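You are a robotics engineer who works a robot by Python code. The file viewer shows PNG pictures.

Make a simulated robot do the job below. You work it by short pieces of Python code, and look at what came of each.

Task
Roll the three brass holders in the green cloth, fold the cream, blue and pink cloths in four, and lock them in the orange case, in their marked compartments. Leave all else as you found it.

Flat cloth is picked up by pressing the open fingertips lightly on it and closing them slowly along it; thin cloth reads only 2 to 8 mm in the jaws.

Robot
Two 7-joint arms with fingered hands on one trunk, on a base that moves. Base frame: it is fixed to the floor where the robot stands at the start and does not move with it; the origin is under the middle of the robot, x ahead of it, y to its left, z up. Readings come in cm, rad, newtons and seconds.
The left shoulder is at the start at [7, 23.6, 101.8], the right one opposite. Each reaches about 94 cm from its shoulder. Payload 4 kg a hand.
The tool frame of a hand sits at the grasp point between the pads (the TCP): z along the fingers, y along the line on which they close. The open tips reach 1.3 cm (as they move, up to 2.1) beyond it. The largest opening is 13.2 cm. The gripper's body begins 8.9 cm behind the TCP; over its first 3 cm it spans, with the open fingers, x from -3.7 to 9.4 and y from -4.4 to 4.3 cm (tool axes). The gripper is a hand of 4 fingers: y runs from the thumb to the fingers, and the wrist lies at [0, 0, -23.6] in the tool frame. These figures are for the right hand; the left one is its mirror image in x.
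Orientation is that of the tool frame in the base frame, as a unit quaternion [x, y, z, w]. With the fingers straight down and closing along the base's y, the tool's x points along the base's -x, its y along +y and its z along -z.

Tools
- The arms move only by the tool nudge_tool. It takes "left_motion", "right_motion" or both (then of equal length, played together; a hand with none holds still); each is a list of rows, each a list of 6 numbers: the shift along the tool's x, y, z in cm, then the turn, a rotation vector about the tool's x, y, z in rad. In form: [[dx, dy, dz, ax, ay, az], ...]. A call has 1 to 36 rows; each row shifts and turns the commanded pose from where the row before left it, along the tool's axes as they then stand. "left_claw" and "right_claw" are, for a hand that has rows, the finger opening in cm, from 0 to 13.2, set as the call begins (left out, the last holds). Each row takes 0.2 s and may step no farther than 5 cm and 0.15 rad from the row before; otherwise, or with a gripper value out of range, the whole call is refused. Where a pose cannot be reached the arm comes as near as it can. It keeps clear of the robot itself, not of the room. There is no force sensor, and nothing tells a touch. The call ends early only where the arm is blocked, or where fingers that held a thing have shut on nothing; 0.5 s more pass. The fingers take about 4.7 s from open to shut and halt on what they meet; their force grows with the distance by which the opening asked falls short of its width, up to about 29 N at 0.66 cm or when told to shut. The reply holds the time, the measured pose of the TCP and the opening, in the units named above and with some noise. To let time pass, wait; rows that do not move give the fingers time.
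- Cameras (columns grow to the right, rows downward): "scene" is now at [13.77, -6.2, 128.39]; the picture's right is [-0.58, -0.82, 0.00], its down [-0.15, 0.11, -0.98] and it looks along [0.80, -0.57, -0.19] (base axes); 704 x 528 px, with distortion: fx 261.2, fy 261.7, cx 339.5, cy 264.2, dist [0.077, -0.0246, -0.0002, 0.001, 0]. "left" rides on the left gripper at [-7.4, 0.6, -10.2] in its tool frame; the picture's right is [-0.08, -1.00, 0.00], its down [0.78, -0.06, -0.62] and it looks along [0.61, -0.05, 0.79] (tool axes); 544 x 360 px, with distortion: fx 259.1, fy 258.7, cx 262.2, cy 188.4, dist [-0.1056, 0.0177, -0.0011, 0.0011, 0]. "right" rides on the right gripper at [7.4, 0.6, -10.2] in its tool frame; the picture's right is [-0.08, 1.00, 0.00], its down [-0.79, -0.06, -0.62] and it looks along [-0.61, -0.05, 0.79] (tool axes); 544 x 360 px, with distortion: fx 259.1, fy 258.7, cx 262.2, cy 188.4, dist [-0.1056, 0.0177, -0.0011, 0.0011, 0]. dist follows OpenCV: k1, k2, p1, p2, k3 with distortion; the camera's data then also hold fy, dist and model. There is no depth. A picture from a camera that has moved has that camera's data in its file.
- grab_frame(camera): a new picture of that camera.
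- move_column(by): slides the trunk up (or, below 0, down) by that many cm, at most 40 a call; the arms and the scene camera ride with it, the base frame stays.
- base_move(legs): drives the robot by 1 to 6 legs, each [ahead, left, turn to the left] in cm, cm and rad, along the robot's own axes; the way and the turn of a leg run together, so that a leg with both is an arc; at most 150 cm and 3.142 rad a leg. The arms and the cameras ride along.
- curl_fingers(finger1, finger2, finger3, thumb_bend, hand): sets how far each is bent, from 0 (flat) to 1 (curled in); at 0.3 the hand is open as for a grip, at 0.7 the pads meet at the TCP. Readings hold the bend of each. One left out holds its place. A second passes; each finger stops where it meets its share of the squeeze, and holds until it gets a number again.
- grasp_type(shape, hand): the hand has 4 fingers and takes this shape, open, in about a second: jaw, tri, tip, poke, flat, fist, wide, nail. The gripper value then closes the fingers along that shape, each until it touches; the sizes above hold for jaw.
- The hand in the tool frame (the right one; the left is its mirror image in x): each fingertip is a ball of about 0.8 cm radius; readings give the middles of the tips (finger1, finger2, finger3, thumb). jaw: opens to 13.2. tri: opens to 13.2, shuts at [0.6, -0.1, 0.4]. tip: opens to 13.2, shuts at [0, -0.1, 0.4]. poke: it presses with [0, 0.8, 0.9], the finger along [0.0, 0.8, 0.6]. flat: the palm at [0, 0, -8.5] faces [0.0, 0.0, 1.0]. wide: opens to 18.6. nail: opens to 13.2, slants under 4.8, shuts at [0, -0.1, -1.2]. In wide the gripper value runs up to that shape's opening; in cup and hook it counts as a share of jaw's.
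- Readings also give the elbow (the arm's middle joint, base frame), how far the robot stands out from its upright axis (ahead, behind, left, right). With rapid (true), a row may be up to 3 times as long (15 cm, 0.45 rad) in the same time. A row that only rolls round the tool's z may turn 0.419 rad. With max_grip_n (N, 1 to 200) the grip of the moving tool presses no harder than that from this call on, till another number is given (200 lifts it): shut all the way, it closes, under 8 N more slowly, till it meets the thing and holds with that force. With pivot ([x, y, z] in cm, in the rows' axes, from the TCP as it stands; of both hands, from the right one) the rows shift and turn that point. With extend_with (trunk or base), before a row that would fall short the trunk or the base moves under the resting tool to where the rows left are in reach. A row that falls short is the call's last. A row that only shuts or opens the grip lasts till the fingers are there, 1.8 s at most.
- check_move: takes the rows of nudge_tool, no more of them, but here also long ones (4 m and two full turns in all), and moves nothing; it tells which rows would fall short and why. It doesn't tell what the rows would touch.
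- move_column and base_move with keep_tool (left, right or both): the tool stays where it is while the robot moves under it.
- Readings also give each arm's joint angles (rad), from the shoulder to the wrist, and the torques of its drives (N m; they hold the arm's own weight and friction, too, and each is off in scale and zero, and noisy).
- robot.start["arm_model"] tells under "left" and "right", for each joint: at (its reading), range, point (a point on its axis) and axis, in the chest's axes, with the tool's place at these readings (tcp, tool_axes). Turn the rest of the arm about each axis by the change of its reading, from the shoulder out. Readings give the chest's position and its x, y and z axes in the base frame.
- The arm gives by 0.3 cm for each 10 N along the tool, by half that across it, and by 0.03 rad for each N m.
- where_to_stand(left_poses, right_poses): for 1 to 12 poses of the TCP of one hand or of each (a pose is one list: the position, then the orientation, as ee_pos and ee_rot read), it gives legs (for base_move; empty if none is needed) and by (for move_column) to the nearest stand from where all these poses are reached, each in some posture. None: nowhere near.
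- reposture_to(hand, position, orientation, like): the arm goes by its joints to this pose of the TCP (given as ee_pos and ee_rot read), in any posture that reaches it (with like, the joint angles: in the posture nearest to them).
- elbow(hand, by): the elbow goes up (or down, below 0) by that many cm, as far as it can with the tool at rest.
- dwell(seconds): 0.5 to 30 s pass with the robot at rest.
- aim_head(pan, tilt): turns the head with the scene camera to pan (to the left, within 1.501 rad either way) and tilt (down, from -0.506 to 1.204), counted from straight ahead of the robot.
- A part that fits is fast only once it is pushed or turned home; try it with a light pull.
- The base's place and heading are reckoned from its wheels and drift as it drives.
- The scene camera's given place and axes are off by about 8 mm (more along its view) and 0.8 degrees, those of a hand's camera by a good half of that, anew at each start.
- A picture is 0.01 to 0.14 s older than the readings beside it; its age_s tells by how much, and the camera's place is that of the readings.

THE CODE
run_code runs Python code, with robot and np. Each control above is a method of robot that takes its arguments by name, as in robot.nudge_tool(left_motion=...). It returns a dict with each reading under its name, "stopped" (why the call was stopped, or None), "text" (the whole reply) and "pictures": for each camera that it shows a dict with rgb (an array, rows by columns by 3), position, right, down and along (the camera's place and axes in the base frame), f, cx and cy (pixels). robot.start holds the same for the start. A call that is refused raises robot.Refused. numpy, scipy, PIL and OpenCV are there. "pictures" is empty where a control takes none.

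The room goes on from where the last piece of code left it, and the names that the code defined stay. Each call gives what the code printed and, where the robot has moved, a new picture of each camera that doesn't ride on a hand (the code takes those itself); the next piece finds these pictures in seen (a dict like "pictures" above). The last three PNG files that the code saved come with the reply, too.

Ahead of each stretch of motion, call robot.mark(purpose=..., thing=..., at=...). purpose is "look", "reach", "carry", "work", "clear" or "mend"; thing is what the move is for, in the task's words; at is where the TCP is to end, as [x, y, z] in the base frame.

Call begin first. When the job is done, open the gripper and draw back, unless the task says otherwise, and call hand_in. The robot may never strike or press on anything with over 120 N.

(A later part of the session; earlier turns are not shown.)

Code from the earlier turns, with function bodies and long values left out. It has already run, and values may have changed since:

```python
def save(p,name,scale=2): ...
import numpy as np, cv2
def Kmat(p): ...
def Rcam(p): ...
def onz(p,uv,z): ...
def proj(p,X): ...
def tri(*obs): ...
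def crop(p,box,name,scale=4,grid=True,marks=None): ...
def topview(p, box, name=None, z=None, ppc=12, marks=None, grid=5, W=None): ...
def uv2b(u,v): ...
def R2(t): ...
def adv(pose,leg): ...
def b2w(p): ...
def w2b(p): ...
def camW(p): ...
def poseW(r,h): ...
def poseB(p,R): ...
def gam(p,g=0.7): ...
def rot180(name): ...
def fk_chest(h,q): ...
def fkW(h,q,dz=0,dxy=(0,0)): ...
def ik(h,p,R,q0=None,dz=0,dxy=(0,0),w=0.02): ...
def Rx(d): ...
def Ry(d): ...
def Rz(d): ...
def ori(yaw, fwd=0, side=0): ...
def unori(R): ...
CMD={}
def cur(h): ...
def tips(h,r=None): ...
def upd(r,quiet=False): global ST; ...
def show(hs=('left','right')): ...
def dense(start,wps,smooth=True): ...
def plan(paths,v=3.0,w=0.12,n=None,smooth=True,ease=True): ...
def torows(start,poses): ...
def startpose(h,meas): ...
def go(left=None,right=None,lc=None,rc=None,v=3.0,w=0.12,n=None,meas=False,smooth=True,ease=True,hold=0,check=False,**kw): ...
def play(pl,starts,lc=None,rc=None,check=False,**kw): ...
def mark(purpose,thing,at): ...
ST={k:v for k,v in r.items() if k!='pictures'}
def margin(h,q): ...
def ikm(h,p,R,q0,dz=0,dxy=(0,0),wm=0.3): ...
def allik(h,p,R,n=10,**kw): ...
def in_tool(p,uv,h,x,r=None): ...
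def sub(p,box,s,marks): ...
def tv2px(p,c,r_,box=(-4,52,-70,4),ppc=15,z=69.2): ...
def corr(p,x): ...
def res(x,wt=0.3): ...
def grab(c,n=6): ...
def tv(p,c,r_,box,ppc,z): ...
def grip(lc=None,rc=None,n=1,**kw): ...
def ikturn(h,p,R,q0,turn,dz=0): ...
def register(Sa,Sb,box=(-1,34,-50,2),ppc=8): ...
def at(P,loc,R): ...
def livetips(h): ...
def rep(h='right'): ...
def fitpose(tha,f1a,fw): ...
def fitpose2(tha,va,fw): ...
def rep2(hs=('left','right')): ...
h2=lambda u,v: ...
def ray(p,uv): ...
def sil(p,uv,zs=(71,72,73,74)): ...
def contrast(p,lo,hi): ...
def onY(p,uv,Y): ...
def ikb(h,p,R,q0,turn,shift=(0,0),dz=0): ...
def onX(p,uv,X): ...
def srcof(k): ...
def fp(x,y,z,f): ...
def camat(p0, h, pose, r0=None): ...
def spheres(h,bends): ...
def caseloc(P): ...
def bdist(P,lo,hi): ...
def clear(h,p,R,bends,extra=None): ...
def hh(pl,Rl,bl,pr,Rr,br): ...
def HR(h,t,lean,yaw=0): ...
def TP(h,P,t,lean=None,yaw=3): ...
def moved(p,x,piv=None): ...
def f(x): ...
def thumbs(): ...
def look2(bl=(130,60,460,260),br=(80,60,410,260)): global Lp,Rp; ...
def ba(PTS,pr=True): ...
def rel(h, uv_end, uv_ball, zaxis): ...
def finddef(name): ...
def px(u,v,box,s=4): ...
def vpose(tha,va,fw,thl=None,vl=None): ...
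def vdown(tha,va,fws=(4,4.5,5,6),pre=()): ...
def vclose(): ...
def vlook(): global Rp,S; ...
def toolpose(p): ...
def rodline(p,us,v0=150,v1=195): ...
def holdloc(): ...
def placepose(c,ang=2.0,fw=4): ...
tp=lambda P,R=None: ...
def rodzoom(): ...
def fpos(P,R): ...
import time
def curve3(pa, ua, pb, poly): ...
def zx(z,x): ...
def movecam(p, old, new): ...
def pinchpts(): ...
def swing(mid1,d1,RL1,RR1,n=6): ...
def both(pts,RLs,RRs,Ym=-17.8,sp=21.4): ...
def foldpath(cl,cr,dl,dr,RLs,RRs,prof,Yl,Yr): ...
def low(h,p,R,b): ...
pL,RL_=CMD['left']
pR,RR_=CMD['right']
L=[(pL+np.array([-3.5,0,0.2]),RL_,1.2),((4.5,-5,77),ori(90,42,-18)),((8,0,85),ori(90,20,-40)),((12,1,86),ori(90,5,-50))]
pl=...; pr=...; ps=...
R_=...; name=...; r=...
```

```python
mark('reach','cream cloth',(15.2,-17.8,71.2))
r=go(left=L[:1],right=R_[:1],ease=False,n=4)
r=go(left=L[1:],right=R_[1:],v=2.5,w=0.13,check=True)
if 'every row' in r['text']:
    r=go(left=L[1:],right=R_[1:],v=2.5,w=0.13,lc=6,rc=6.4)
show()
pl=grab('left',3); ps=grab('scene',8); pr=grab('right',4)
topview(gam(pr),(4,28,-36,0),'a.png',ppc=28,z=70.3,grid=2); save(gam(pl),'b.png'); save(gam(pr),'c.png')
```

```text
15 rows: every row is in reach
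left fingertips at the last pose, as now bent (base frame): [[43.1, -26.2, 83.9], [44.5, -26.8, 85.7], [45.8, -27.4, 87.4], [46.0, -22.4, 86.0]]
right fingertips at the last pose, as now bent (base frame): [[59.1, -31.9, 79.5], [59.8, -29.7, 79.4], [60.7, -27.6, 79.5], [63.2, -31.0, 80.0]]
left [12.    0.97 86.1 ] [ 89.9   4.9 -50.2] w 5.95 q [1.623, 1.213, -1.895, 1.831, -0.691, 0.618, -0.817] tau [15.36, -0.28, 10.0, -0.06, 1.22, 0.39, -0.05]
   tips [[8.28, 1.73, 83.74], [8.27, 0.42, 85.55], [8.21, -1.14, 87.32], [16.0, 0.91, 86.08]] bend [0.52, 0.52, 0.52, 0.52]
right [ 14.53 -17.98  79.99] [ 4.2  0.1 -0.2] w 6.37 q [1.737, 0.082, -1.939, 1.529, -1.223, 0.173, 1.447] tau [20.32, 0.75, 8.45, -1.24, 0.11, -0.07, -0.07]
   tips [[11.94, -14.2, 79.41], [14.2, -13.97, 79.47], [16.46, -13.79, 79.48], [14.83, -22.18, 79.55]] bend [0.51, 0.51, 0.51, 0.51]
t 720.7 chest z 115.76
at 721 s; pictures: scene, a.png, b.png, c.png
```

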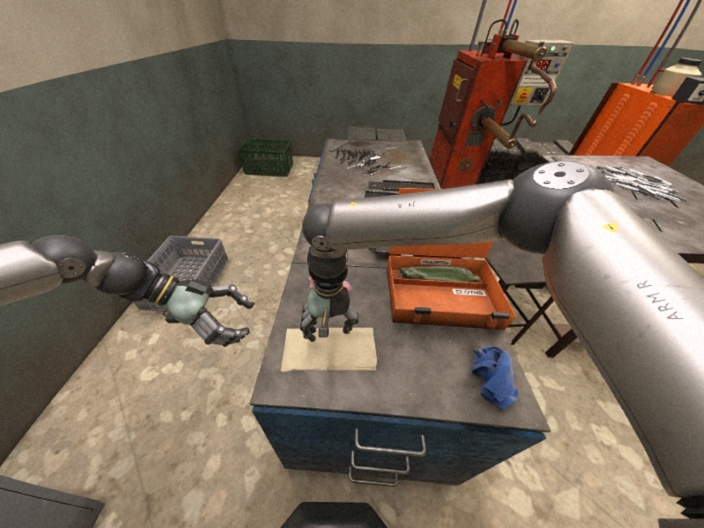

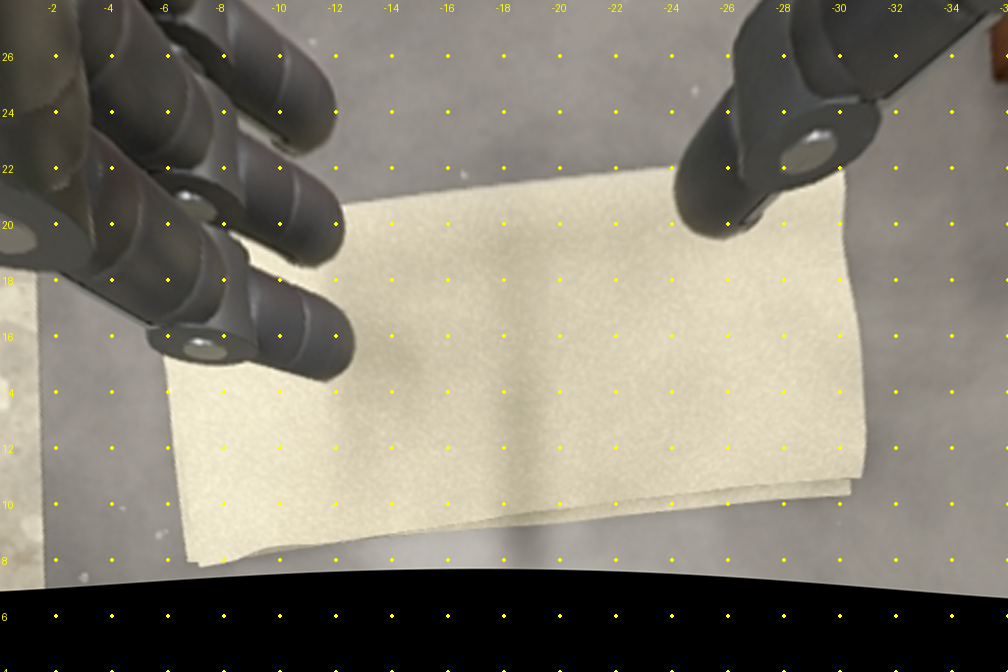

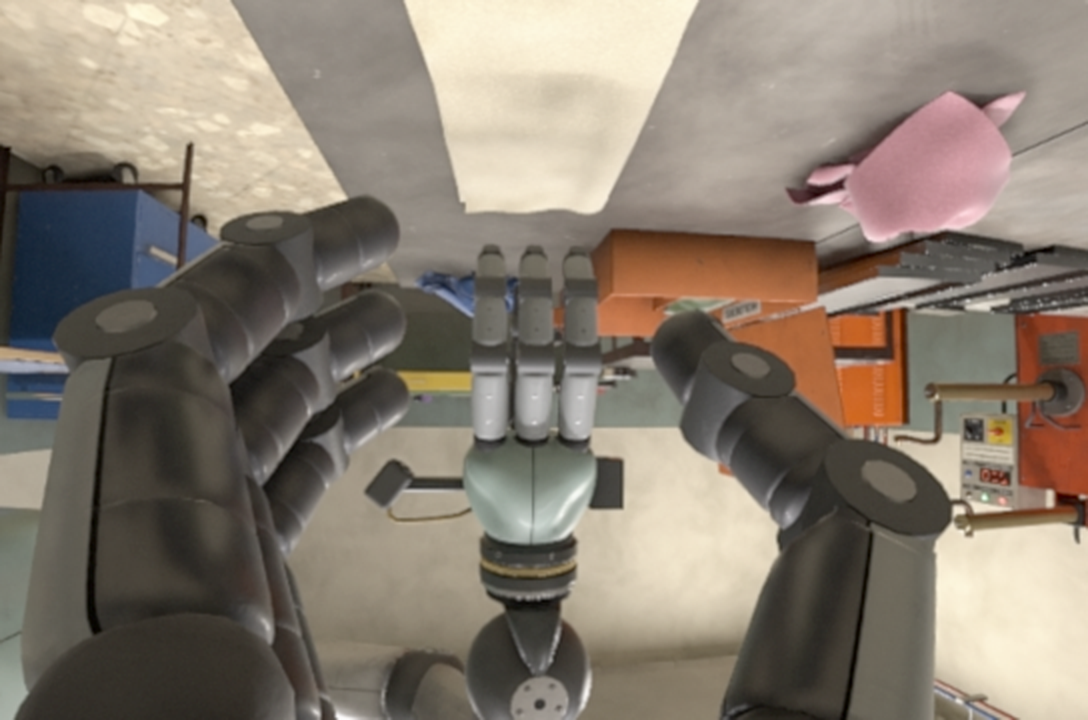

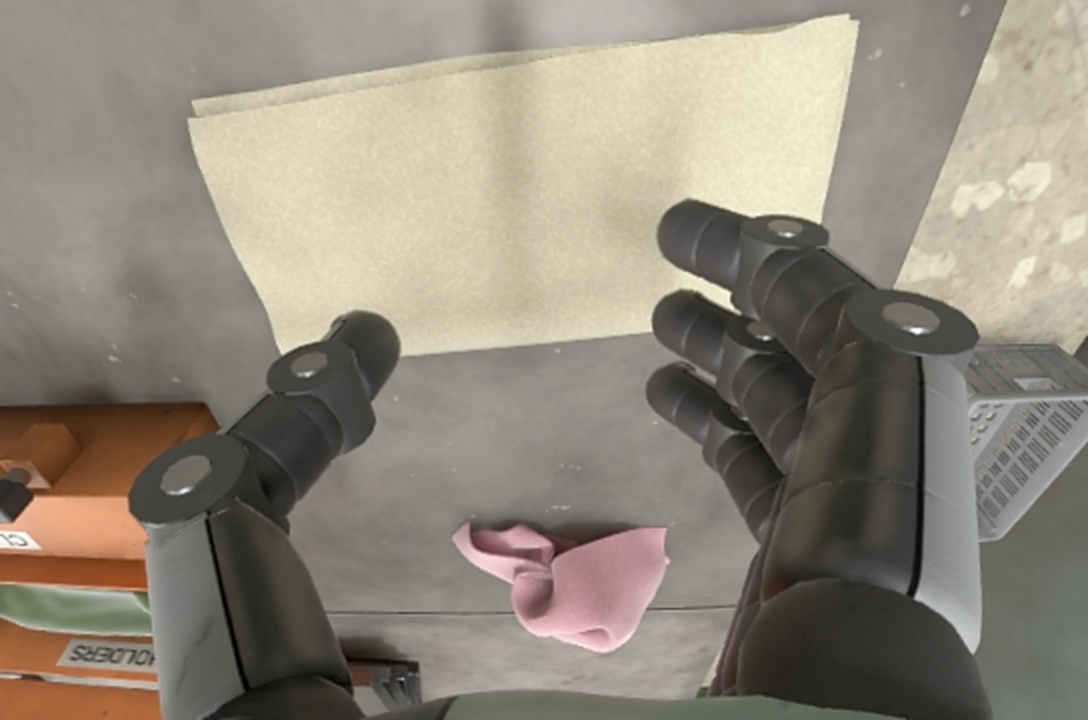

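```python
RT=ori(5.7,0,0); G=np.array([15.15,-18.25,71.2])
mark('reach','cream cloth',G)
t0=ST['right_joint torques']
r=go(right=[(G+[0,0,2.0],RT,2.2),(G,RT,0.6)],hold=1); rep('right'); print(t0)
```

```text
cmd z 71.20 meas [ 15.18 -18.23  71.34] [ 5.6 -0.1 -0.1] tau [18.58, 0.24, 6.32, -0.28, 0.28, -0.08, -0.16] tips z [70.78 70.83 70.88 70.89]
[20.32, 0.75, 8.45, -1.24, 0.11, -0.07, -0.07]
at 723 s; pictures: scene
```

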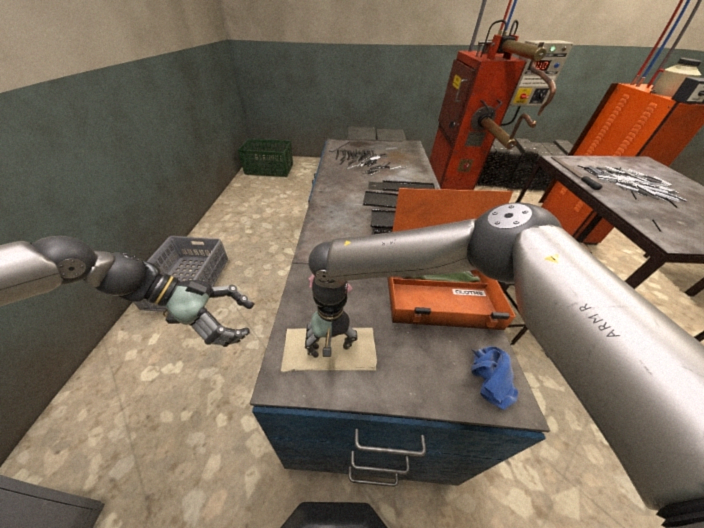

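```python
RT=ori(5.7,0,1.0)
mark('work','cream cloth',G)
r=go(right=[(G+[0,0,-0.1],RT)],rc=0,n=1,hold=14,max_grip_n=15); rep('right'); print(ST['right_bend'])
pl=grab('left',3); ps=grab('scene',6); pr=grab('right',4)
crop(gam(ps),(270,300,390,390),'a.png',scale=8); save(gam(pl),'b.png'); save(gam(pr),'c.png')
```

```text
cmd z 71.10 meas [ 15.14 -18.08  71.42] [ 5.7 -0.1  1. ] tau [17.37, 0.76, 4.47, -0.23, -0.35, -0.15, -0.08] tips z [70.91 70.81 70.91 71.07]
[0.73, 0.72, 0.72, 0.63]
at 727 s; pictures: scene, a.png, b.png, c.png
```

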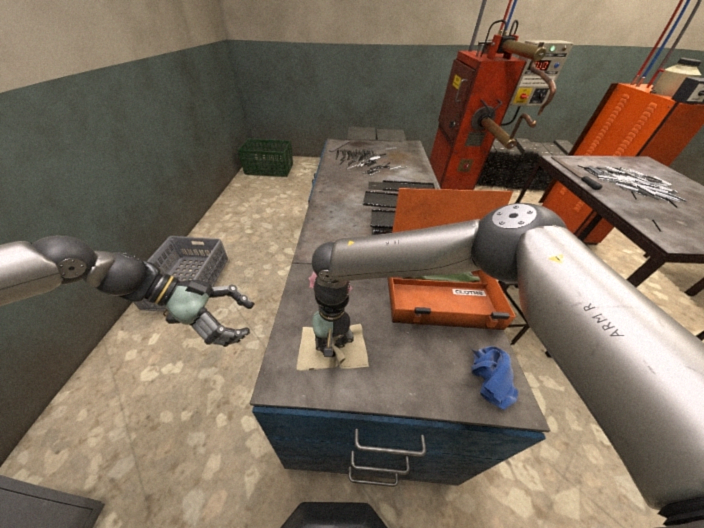

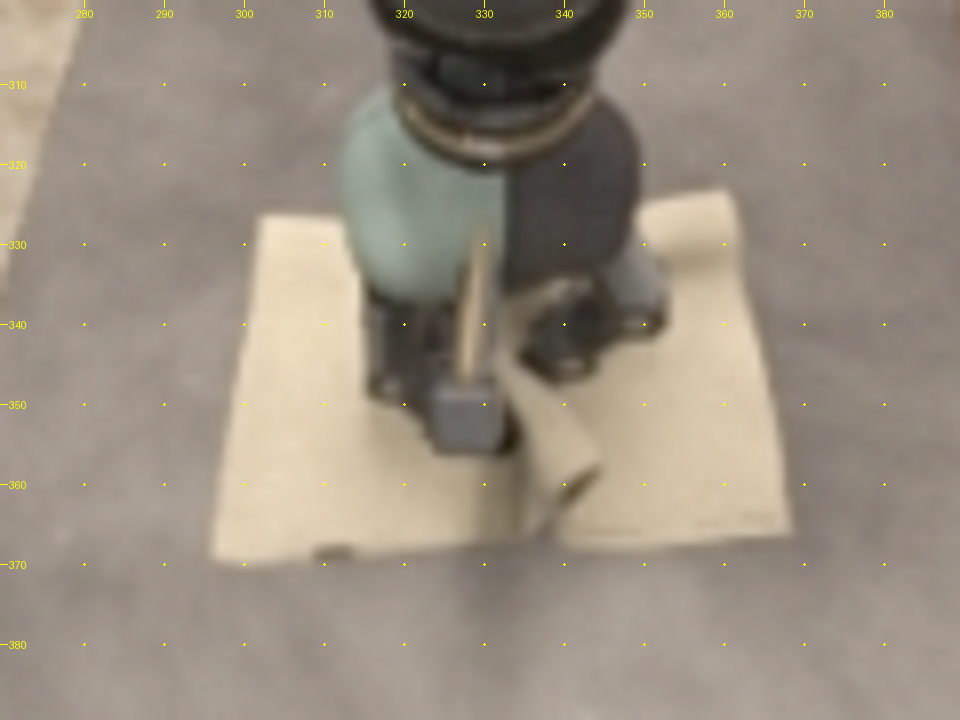

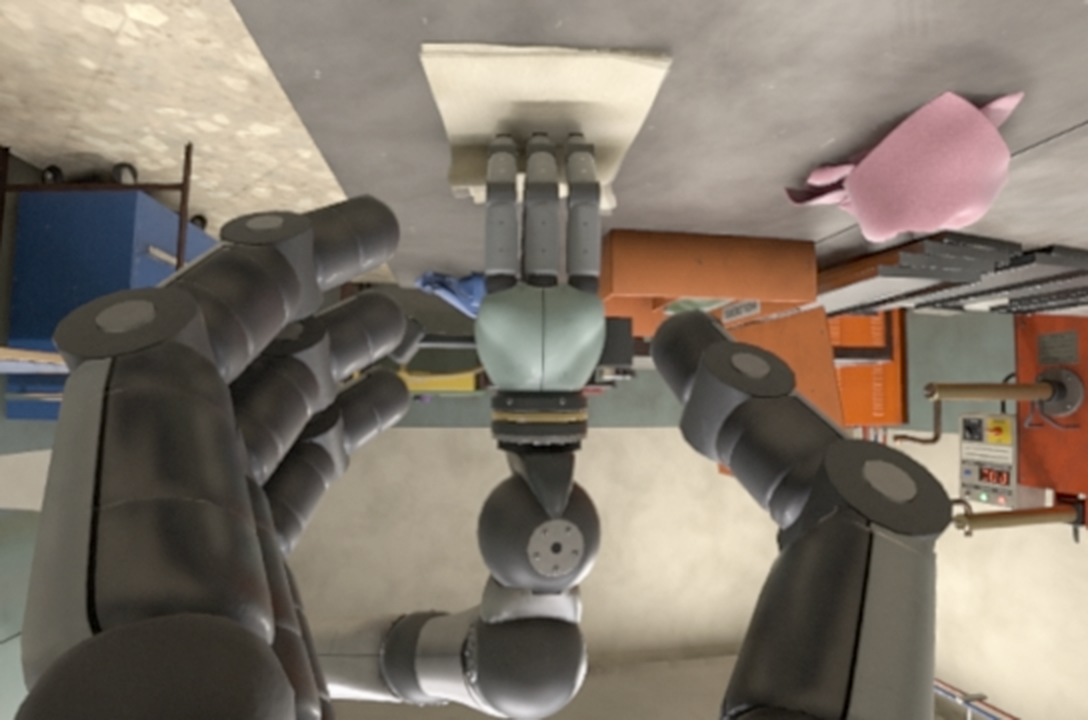

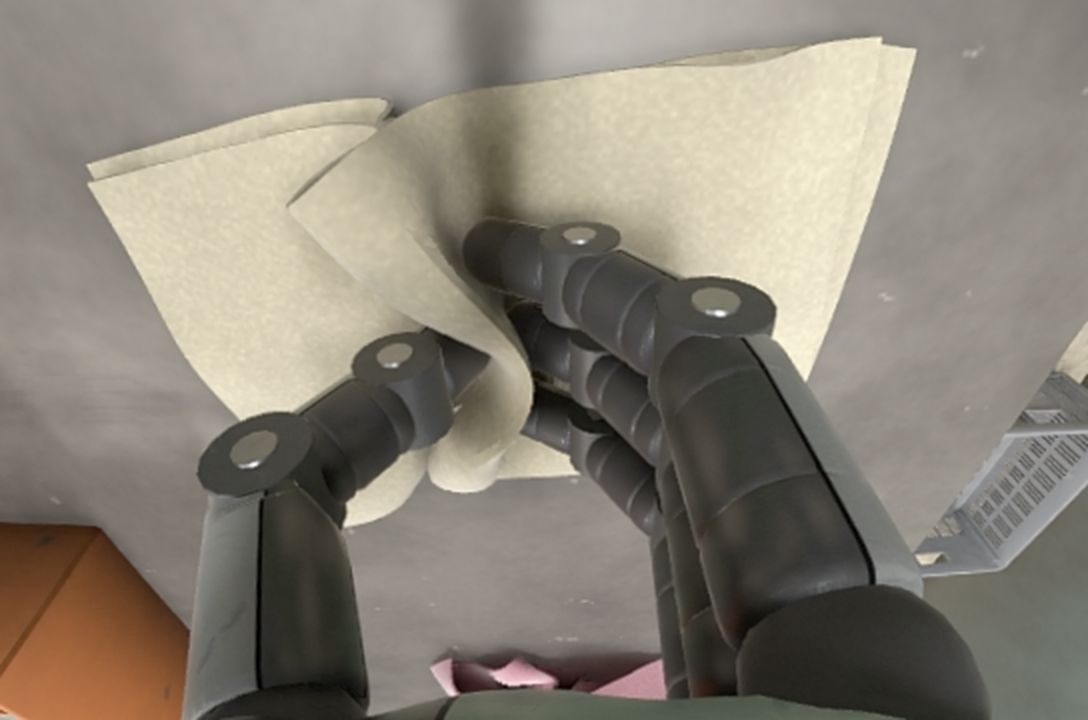

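```python
P,R=cur('right')
for u in [(458,24),(440.5,19),(43.5,82.5),(44.5,91.5)]: X=onz(pr,u,70.2); print(u,X,(R.T@(X-P)).round(1))
print(np.array(ST['right_fingertips']).round(2).tolist(),[(R.T@(t-P)).round(1).tolist() for t in livetips('right')])
topview(gam(ps),(4,28,-36,0),'a.png',ppc=28,z=70.3,grid=2,marks=tips('right'))
```

```text
(458, 24) [  8.52 -10.46  70.2 ] [5.8 8.2 1.4]
(440.5, 19) [  8.41 -11.3   70.2 ] [6.  7.4 1.3]
(43.5, 82.5) [ 11.1  -28.42  70.2 ] [ 5.1 -9.9  1. ]
(44.5, 91.5) [ 11.51 -28.56  70.2 ] [  4.7 -10.1   1. ]
[[2.38, 0.2, 0.51], [-0.02, 0.25, 0.61], [-2.3, 0.31, 0.52], [0.01, -2.08, 0.31]] [[2.3, -0.7, 0.6], [-0.0, -0.1, 0.8], [-2.3, -0.3, 0.6], [0.0, -1.9, 0.5]]
at 727 s; pictures: scene, a.png
```

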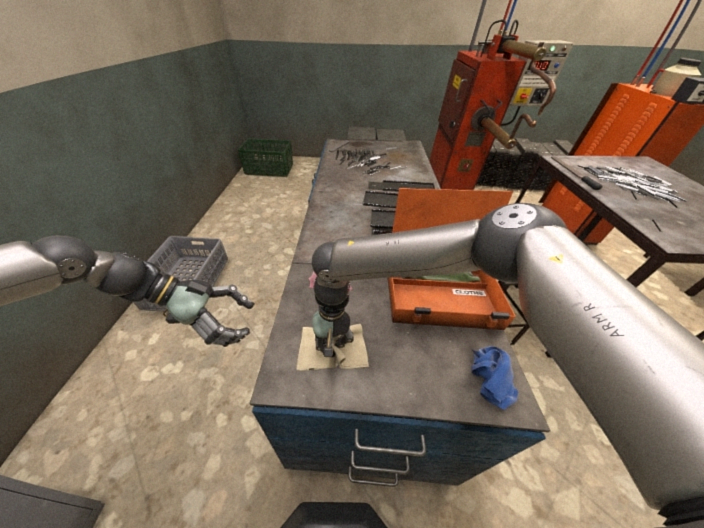

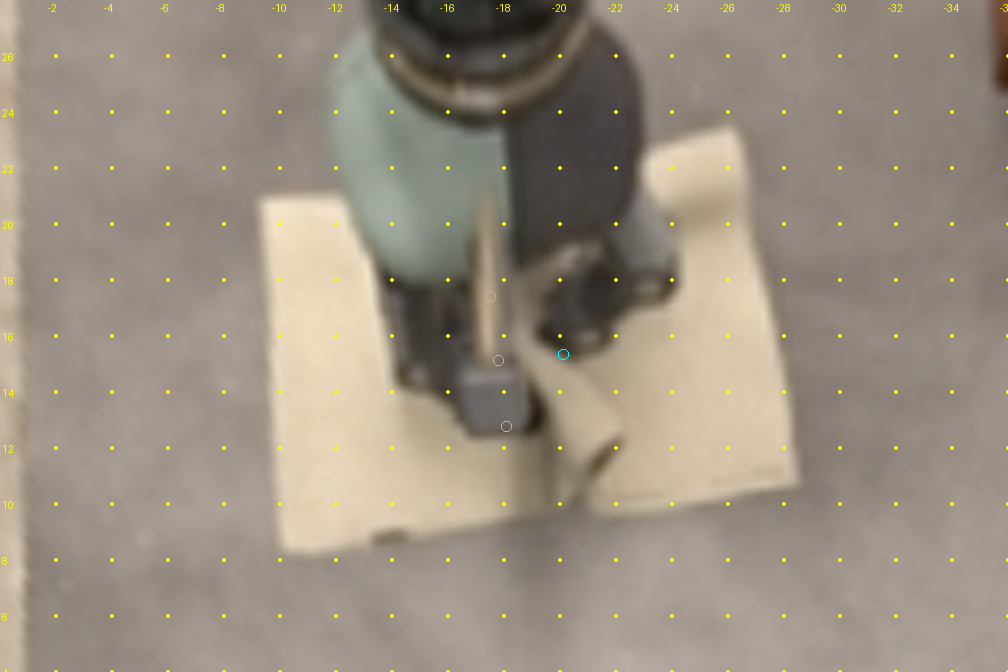

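```python
w=[(G+[0,0,4],RT,1.0),(G+[0.5,-0.5,11],RT,1.6),((22,-23,87.5),ori(3,0,12),2.2)]
r=go(right=w,check=True)
if 'every row' in r['text']:
    mark('carry','cream cloth',(33.3,-59,73))
    r=go(right=w,hold=2); show(['right'])
    time.sleep(2)
    pl=grab('left',3); ps=grab('scene',6); pr=grab('right',4)
    crop(gam(ps),(290,230,420,350),'a.png',scale=8); crop(gam(pl),(200,60,400,260),'b.png',scale=5); save(gam(pr),'c.png')
```

```text
14 rows: every row is in reach
right fingertips at the last pose, as now bent (base frame): [[70.0, -28.3, 87.1], [70.3, -25.9, 87.0], [71.3, -23.9, 87.2], [72.0, -26.6, 87.0]]
right [ 22.02 -22.92  87.49] [ 3.  -0.  11.8] w 0.06 q [1.826, 0.337, -1.892, 1.497, -1.148, 0.319, 1.227] tau [21.46, 0.41, 8.57, -1.59, 0.5, 0.01, -0.03]
   tips [[19.77, -23.74, 87.23], [21.99, -22.48, 86.97], [24.39, -22.89, 87.2], [22.04, -24.19, 87.05]] bend [0.77, 0.71, 0.74, 0.66]
t 730.2 chest z 115.7
at 731 s; pictures: scene, a.png, b.png, c.png
```

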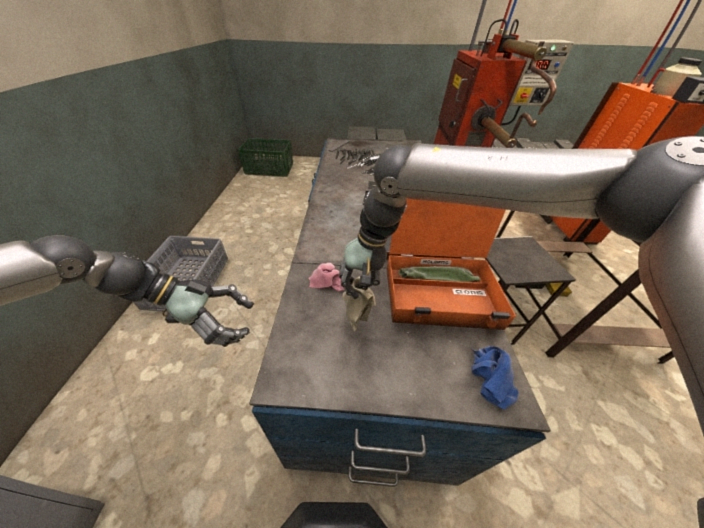

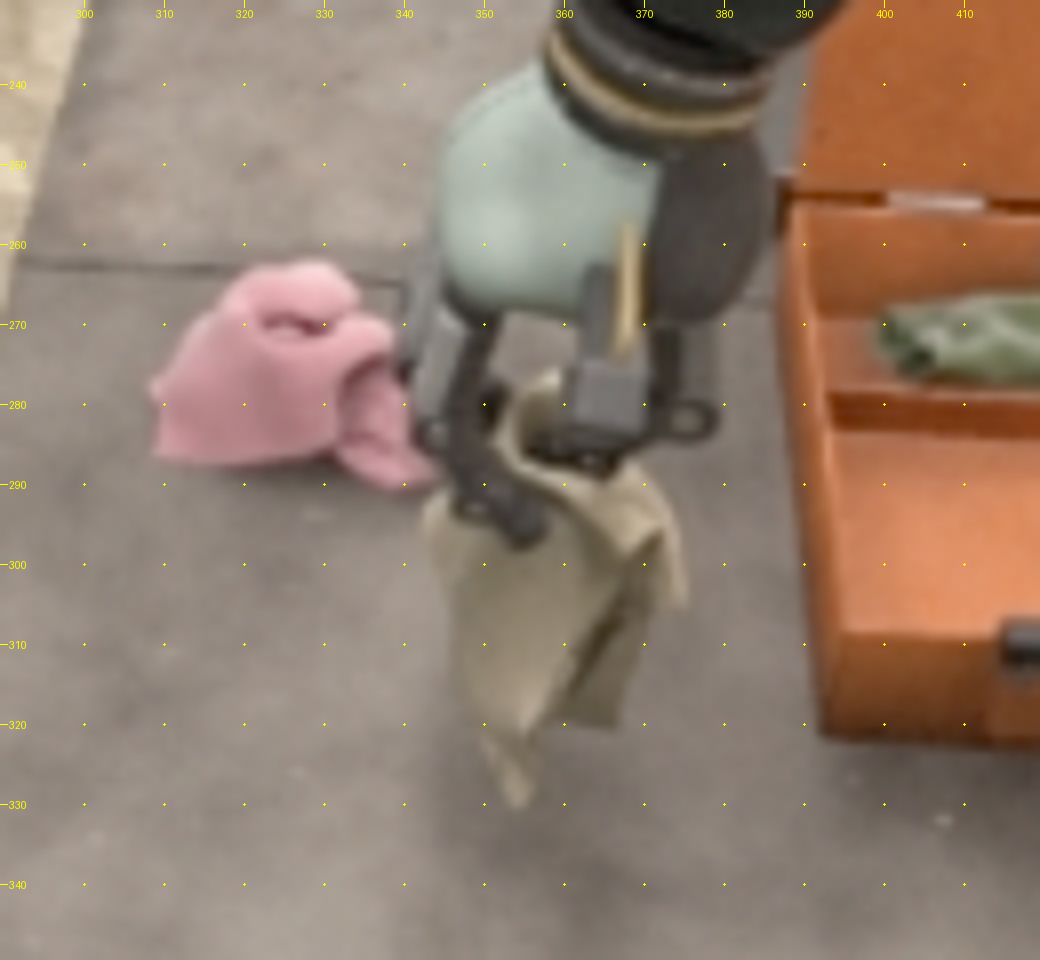

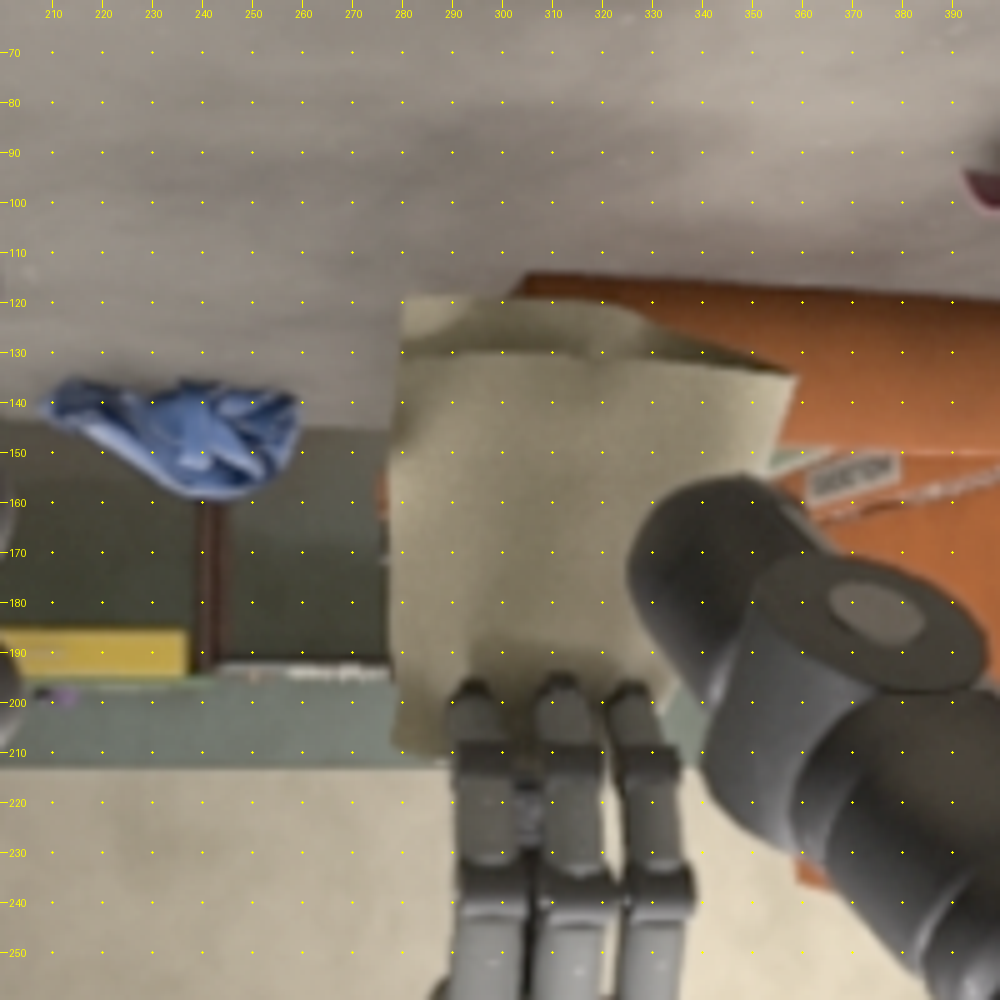

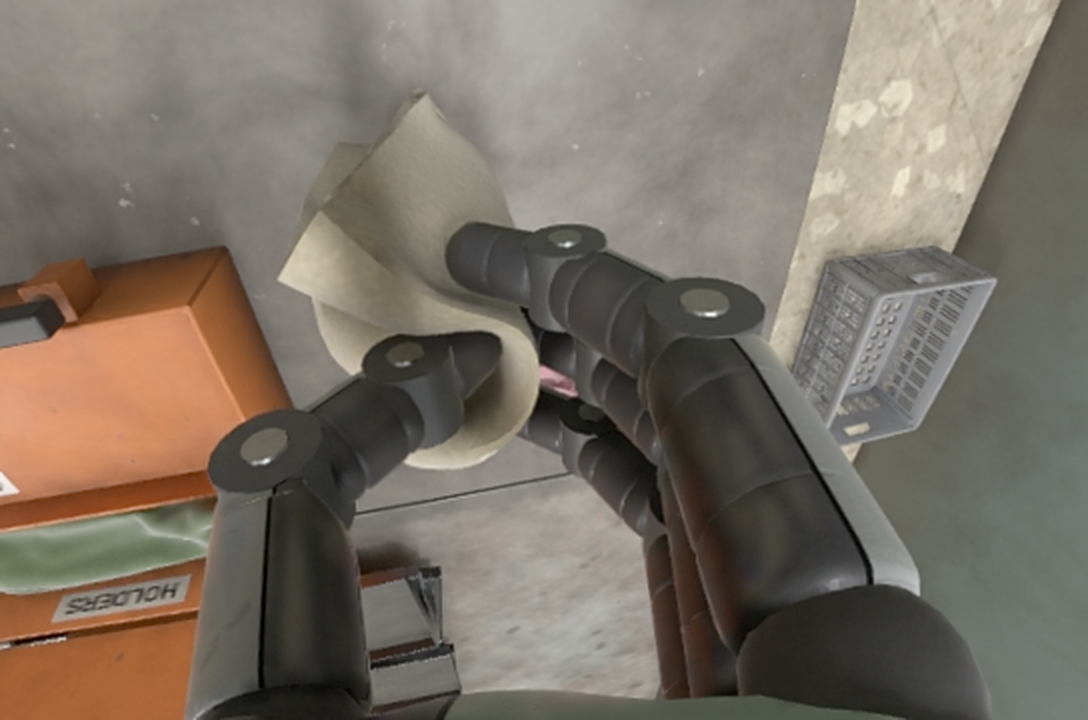

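```python
upd(robot.curl_fingers(finger1=0.68,finger3=0.68,hand='right')); show(['right'])
time.sleep(2)
pl=grab('left',3); ps=grab('scene',6); pr=grab('right',4)
crop(gam(ps),(290,230,420,350),'a.png',scale=8); crop(gam(pl),(200,60,400,260),'b.png',scale=5); save(gam(pr),'c.png')
```

```text
right [ 22.04 -23.03  87.48] [ 3.  -0.  11.8] w 1.86 q [1.827, 0.339, -1.892, 1.497, -1.148, 0.319, 1.227] tau [22.43, 0.33, 8.55, -1.76, 0.44, 0.11, -0.14]
   tips [[19.65, -21.92, 87.27], [21.9, -22.52, 86.97], [24.31, -21.77, 87.29], [22.06, -24.24, 87.0]] bend [0.68, 0.71, 0.68, 0.66]
t 732.5 chest z 115.7
at 733 s; pictures: scene, a.png, b.png, c.png
```

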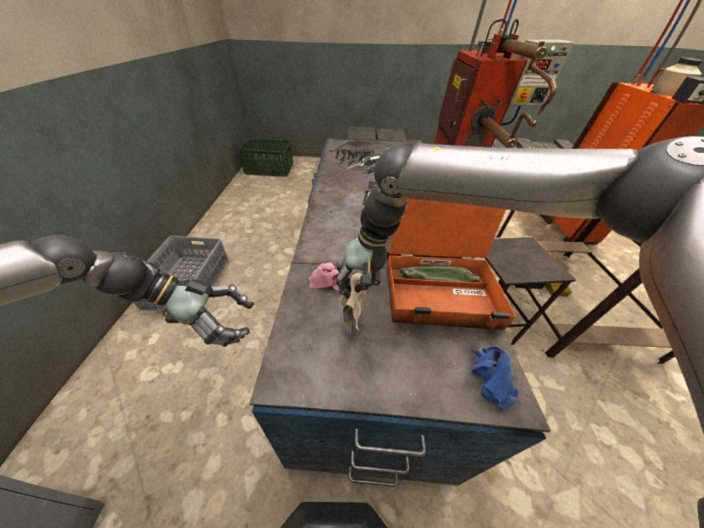

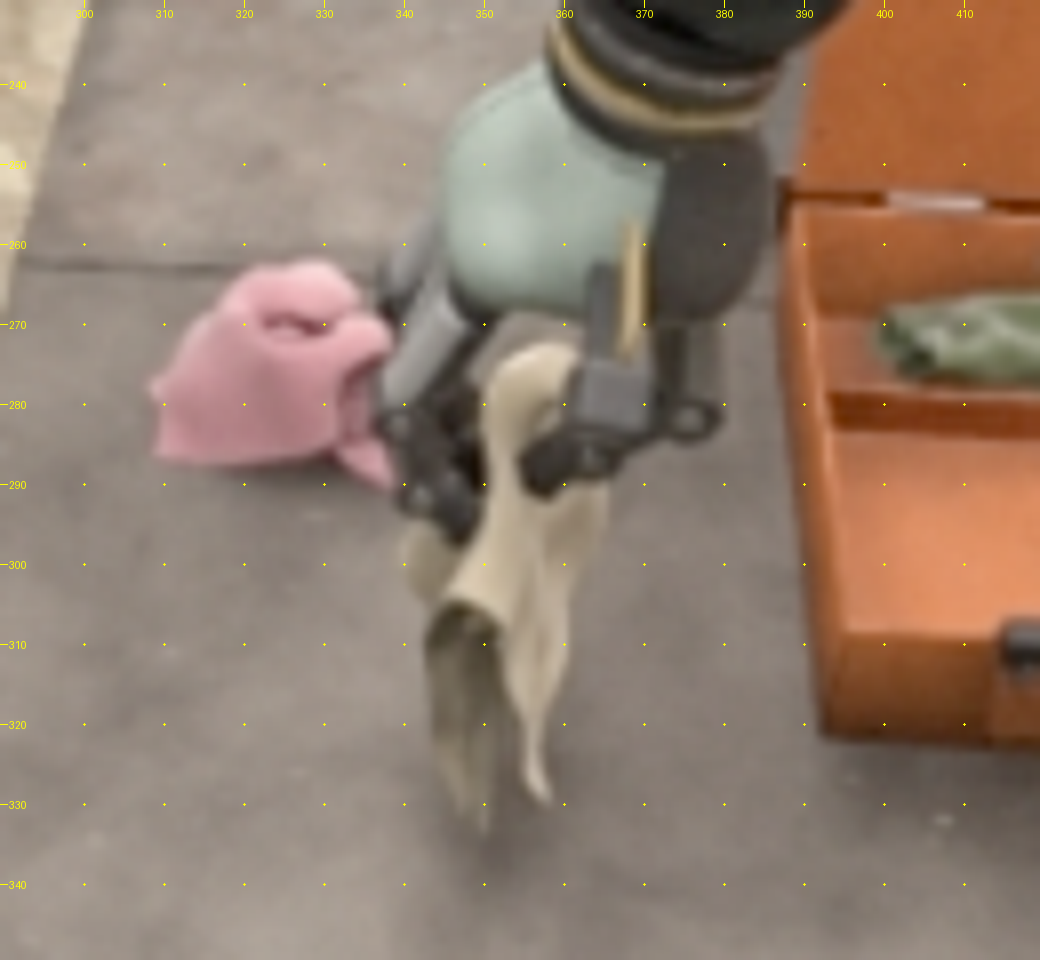

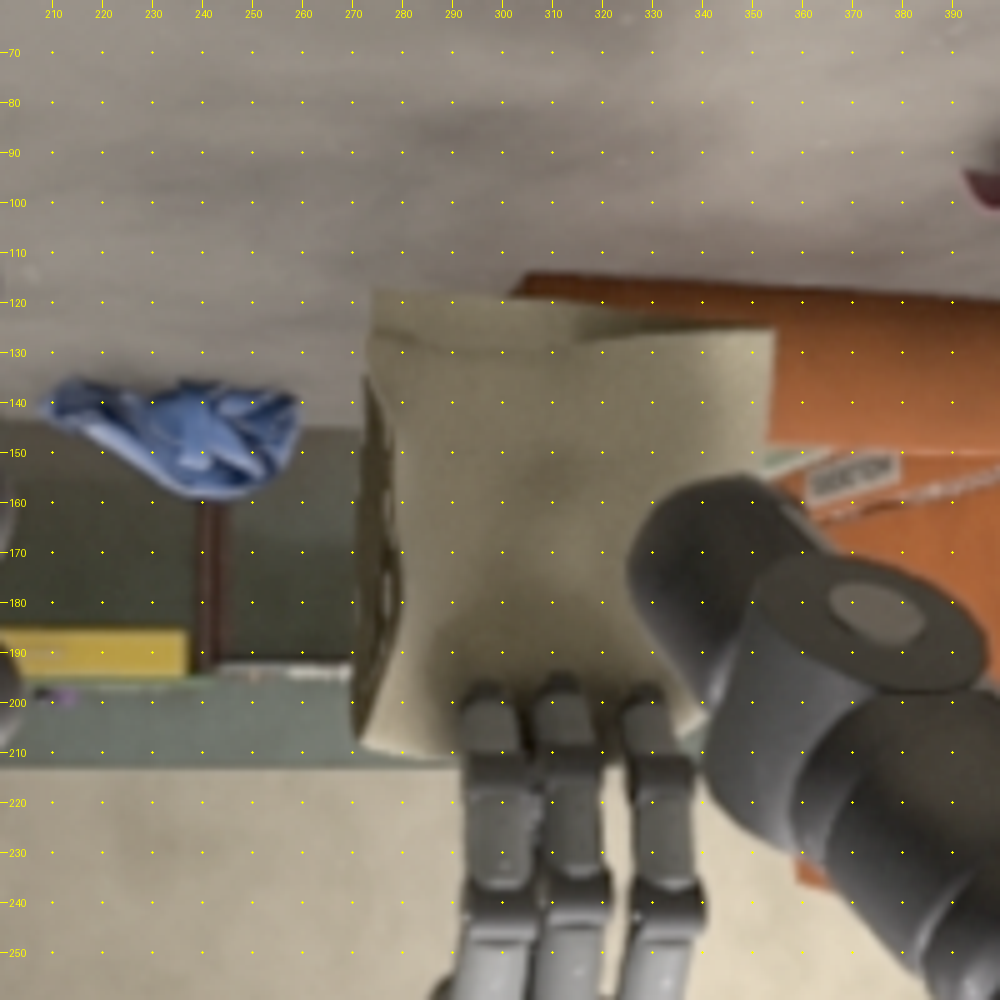

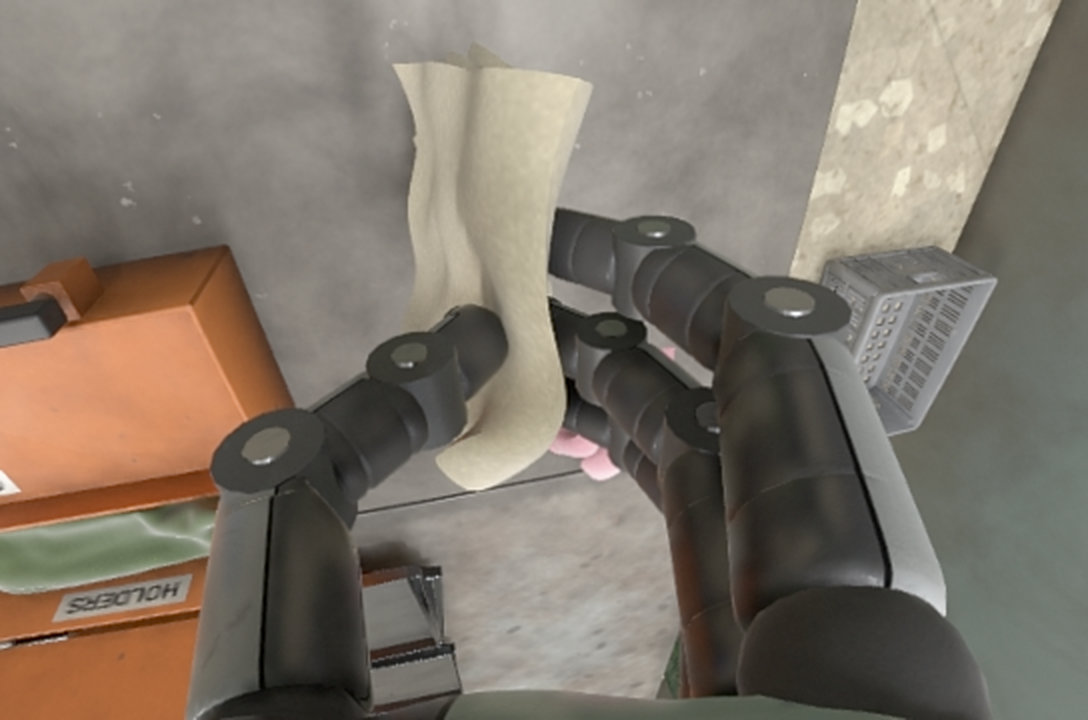

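```python
bR=[.68,.71,.68,.66]
def laypath(Yf,zf=72.5,Xc=33.3,side=42,z0=0):
    return [(np.array([Xc-0.6,Yf+15.5,86.8]),ori(2.3,0,15),2.4),(np.array([Xc-0.3,Yf+10.5,81.6+z0]),ori(2.3,0,18),1.5),(np.array([Xc-0.2,Yf+7.8,78.8+z0]),ori(2.3,0,24),0.9),(np.array([Xc-0.1,Yf+3.8,75.3+z0]),ori(2.3,0,34),1.0),(np.array([Xc,Yf,zf+z0]),ori(2.3,0,side),0.9)]
w=[(np.array([29.5,-32,88.0]),ori(2.5,0,14),2.6)]+laypath(-56.8)
for p,R,v in w[2:]: print(p,clear('right',p,R,bR),low('right',p,R,bR))
p,R,_=w[-1]
for d,s in (((0,-1.2,1.0),40),((0,-2.4,3.0),32),((0,-2.8,6.0),25)): print(d,clear('right',p+d,ori(2.3,0,s),[.5,.5,.5,.66]))
r=go(right=w,check=True)
```

```text
[ 33.  -46.3  81.6] {'div': (9.1, 'f3.2'), 'back': (12.1, 'f3.2'), 'lw': (9.6, 'f1.2'), 'rw': (16.1, 'f4.0'), 'front': (6.3, 'f1.2'), 'lid': (12.5, 'block')} (80.01, 'f4.2')
[ 33.1 -49.   78.8] {'div': (6.9, 'f3.2'), 'back': (11.3, 'f3.2'), 'lw': (10.9, 'f1.1'), 'rw': (12.1, 'f4.0'), 'front': (4.8, 'f1.2'), 'lid': (11.8, 'block')} (77.08, 'f4.2')
[ 33.2 -53.   75.3] {'div': (4.9, 'f3.2'), 'back': (11.1, 'f3.1'), 'lw': (14.6, 'f1.1'), 'rw': (6.5, 'palm'), 'front': (4.2, 'f1.1'), 'lid': (9.0, 'f1.2')} (73.4, 'f4.2')
[ 33.3 -56.8  72.5] {'div': (4.4, 'f3.2'), 'back': (9.7, 'block'), 'lw': (18.7, 'f1.1'), 'rw': (0.3, 'palm'), 'front': (2.3, 'cam'), 'lid': (9.0, 'f1.1')} (70.44, 'f4.1')
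(0, -1.2, 1.0) {'div': (5.2, 'f3.2'), 'back': (10.3, 'block'), 'lw': (17.7, 'f1.2'), 'rw': (0.6, 'f4.0'), 'front': (3.6, 'cam'), 'lid': (9.0, 'f1.2')}
(0, -2.4, 3.0) {'div': (6.1, 'f3.2'), 'back': (11.4, 'f3.2'), 'lw': (18.6, 'f1.2'), 'rw': (0.9, 'f4.0'), 'front': (4.2, 'f1.2'), 'lid': (9.0, 'f4.1')}
(0, -2.8, 6.0) {'div': (7.9, 'f3.2'), 'back': (11.8, 'f3.2'), 'lw': (19.0, 'f1.2'), 'rw': (3.1, 'f4.1'), 'front': (5.1, 'f1.2'), 'lid': (12.0, 'block')}
30 rows: every row is in reach
right fingertips at the last pose, as now bent (base frame): [[104.1, -31.0, 73.0], [105.3, -29.0, 72.4], [105.8, -26.7, 73.1], [106.8, -29.6, 71.7]]
at 733 s; pictures: scene
```

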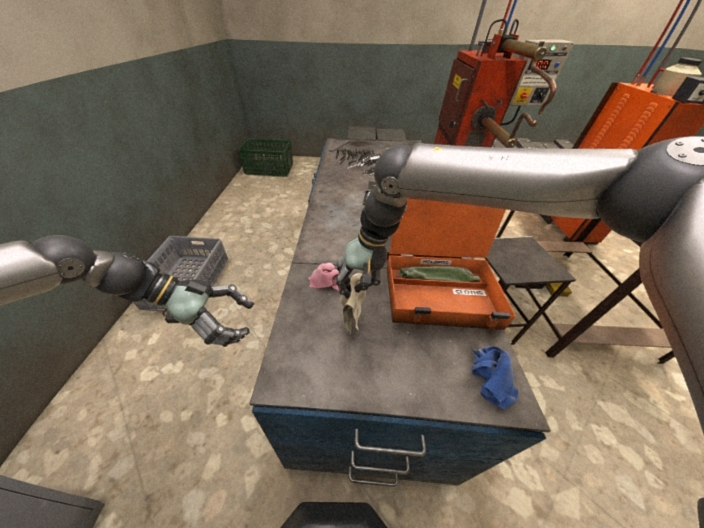

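```python
w=[(np.array([29.5,-32,88.0]),ori(2.5,0,14),2.6),(np.array([32.6,-41,87.0]),ori(2.3,0,15),2.4),(np.array([33.0,-45.3,83.0]),ori(2.3,0,17),1.6)]
r=go(right=w,hold=1); rep('right')
time.sleep(2)
pl=grab('left',3); ps=grab('scene',6); pr=grab('right',4)
crop(gam(ps),(370,230,530,340),'a.png',scale=8); crop(gam(pl),(240,100,400,240),'b.png',scale=6); save(gam(pr),'c.png')
```

```text
cmd z 83.00 meas [ 33.06 -45.37  83.12] [ 2.5  0.2 16.7] tau [23.86, -1.89, 7.07, -2.74, 0.33, 0.19, 0.0] tips z [83.   82.66 83.04 82.54]
at 739 s; pictures: scene, a.png, b.png, c.png
```

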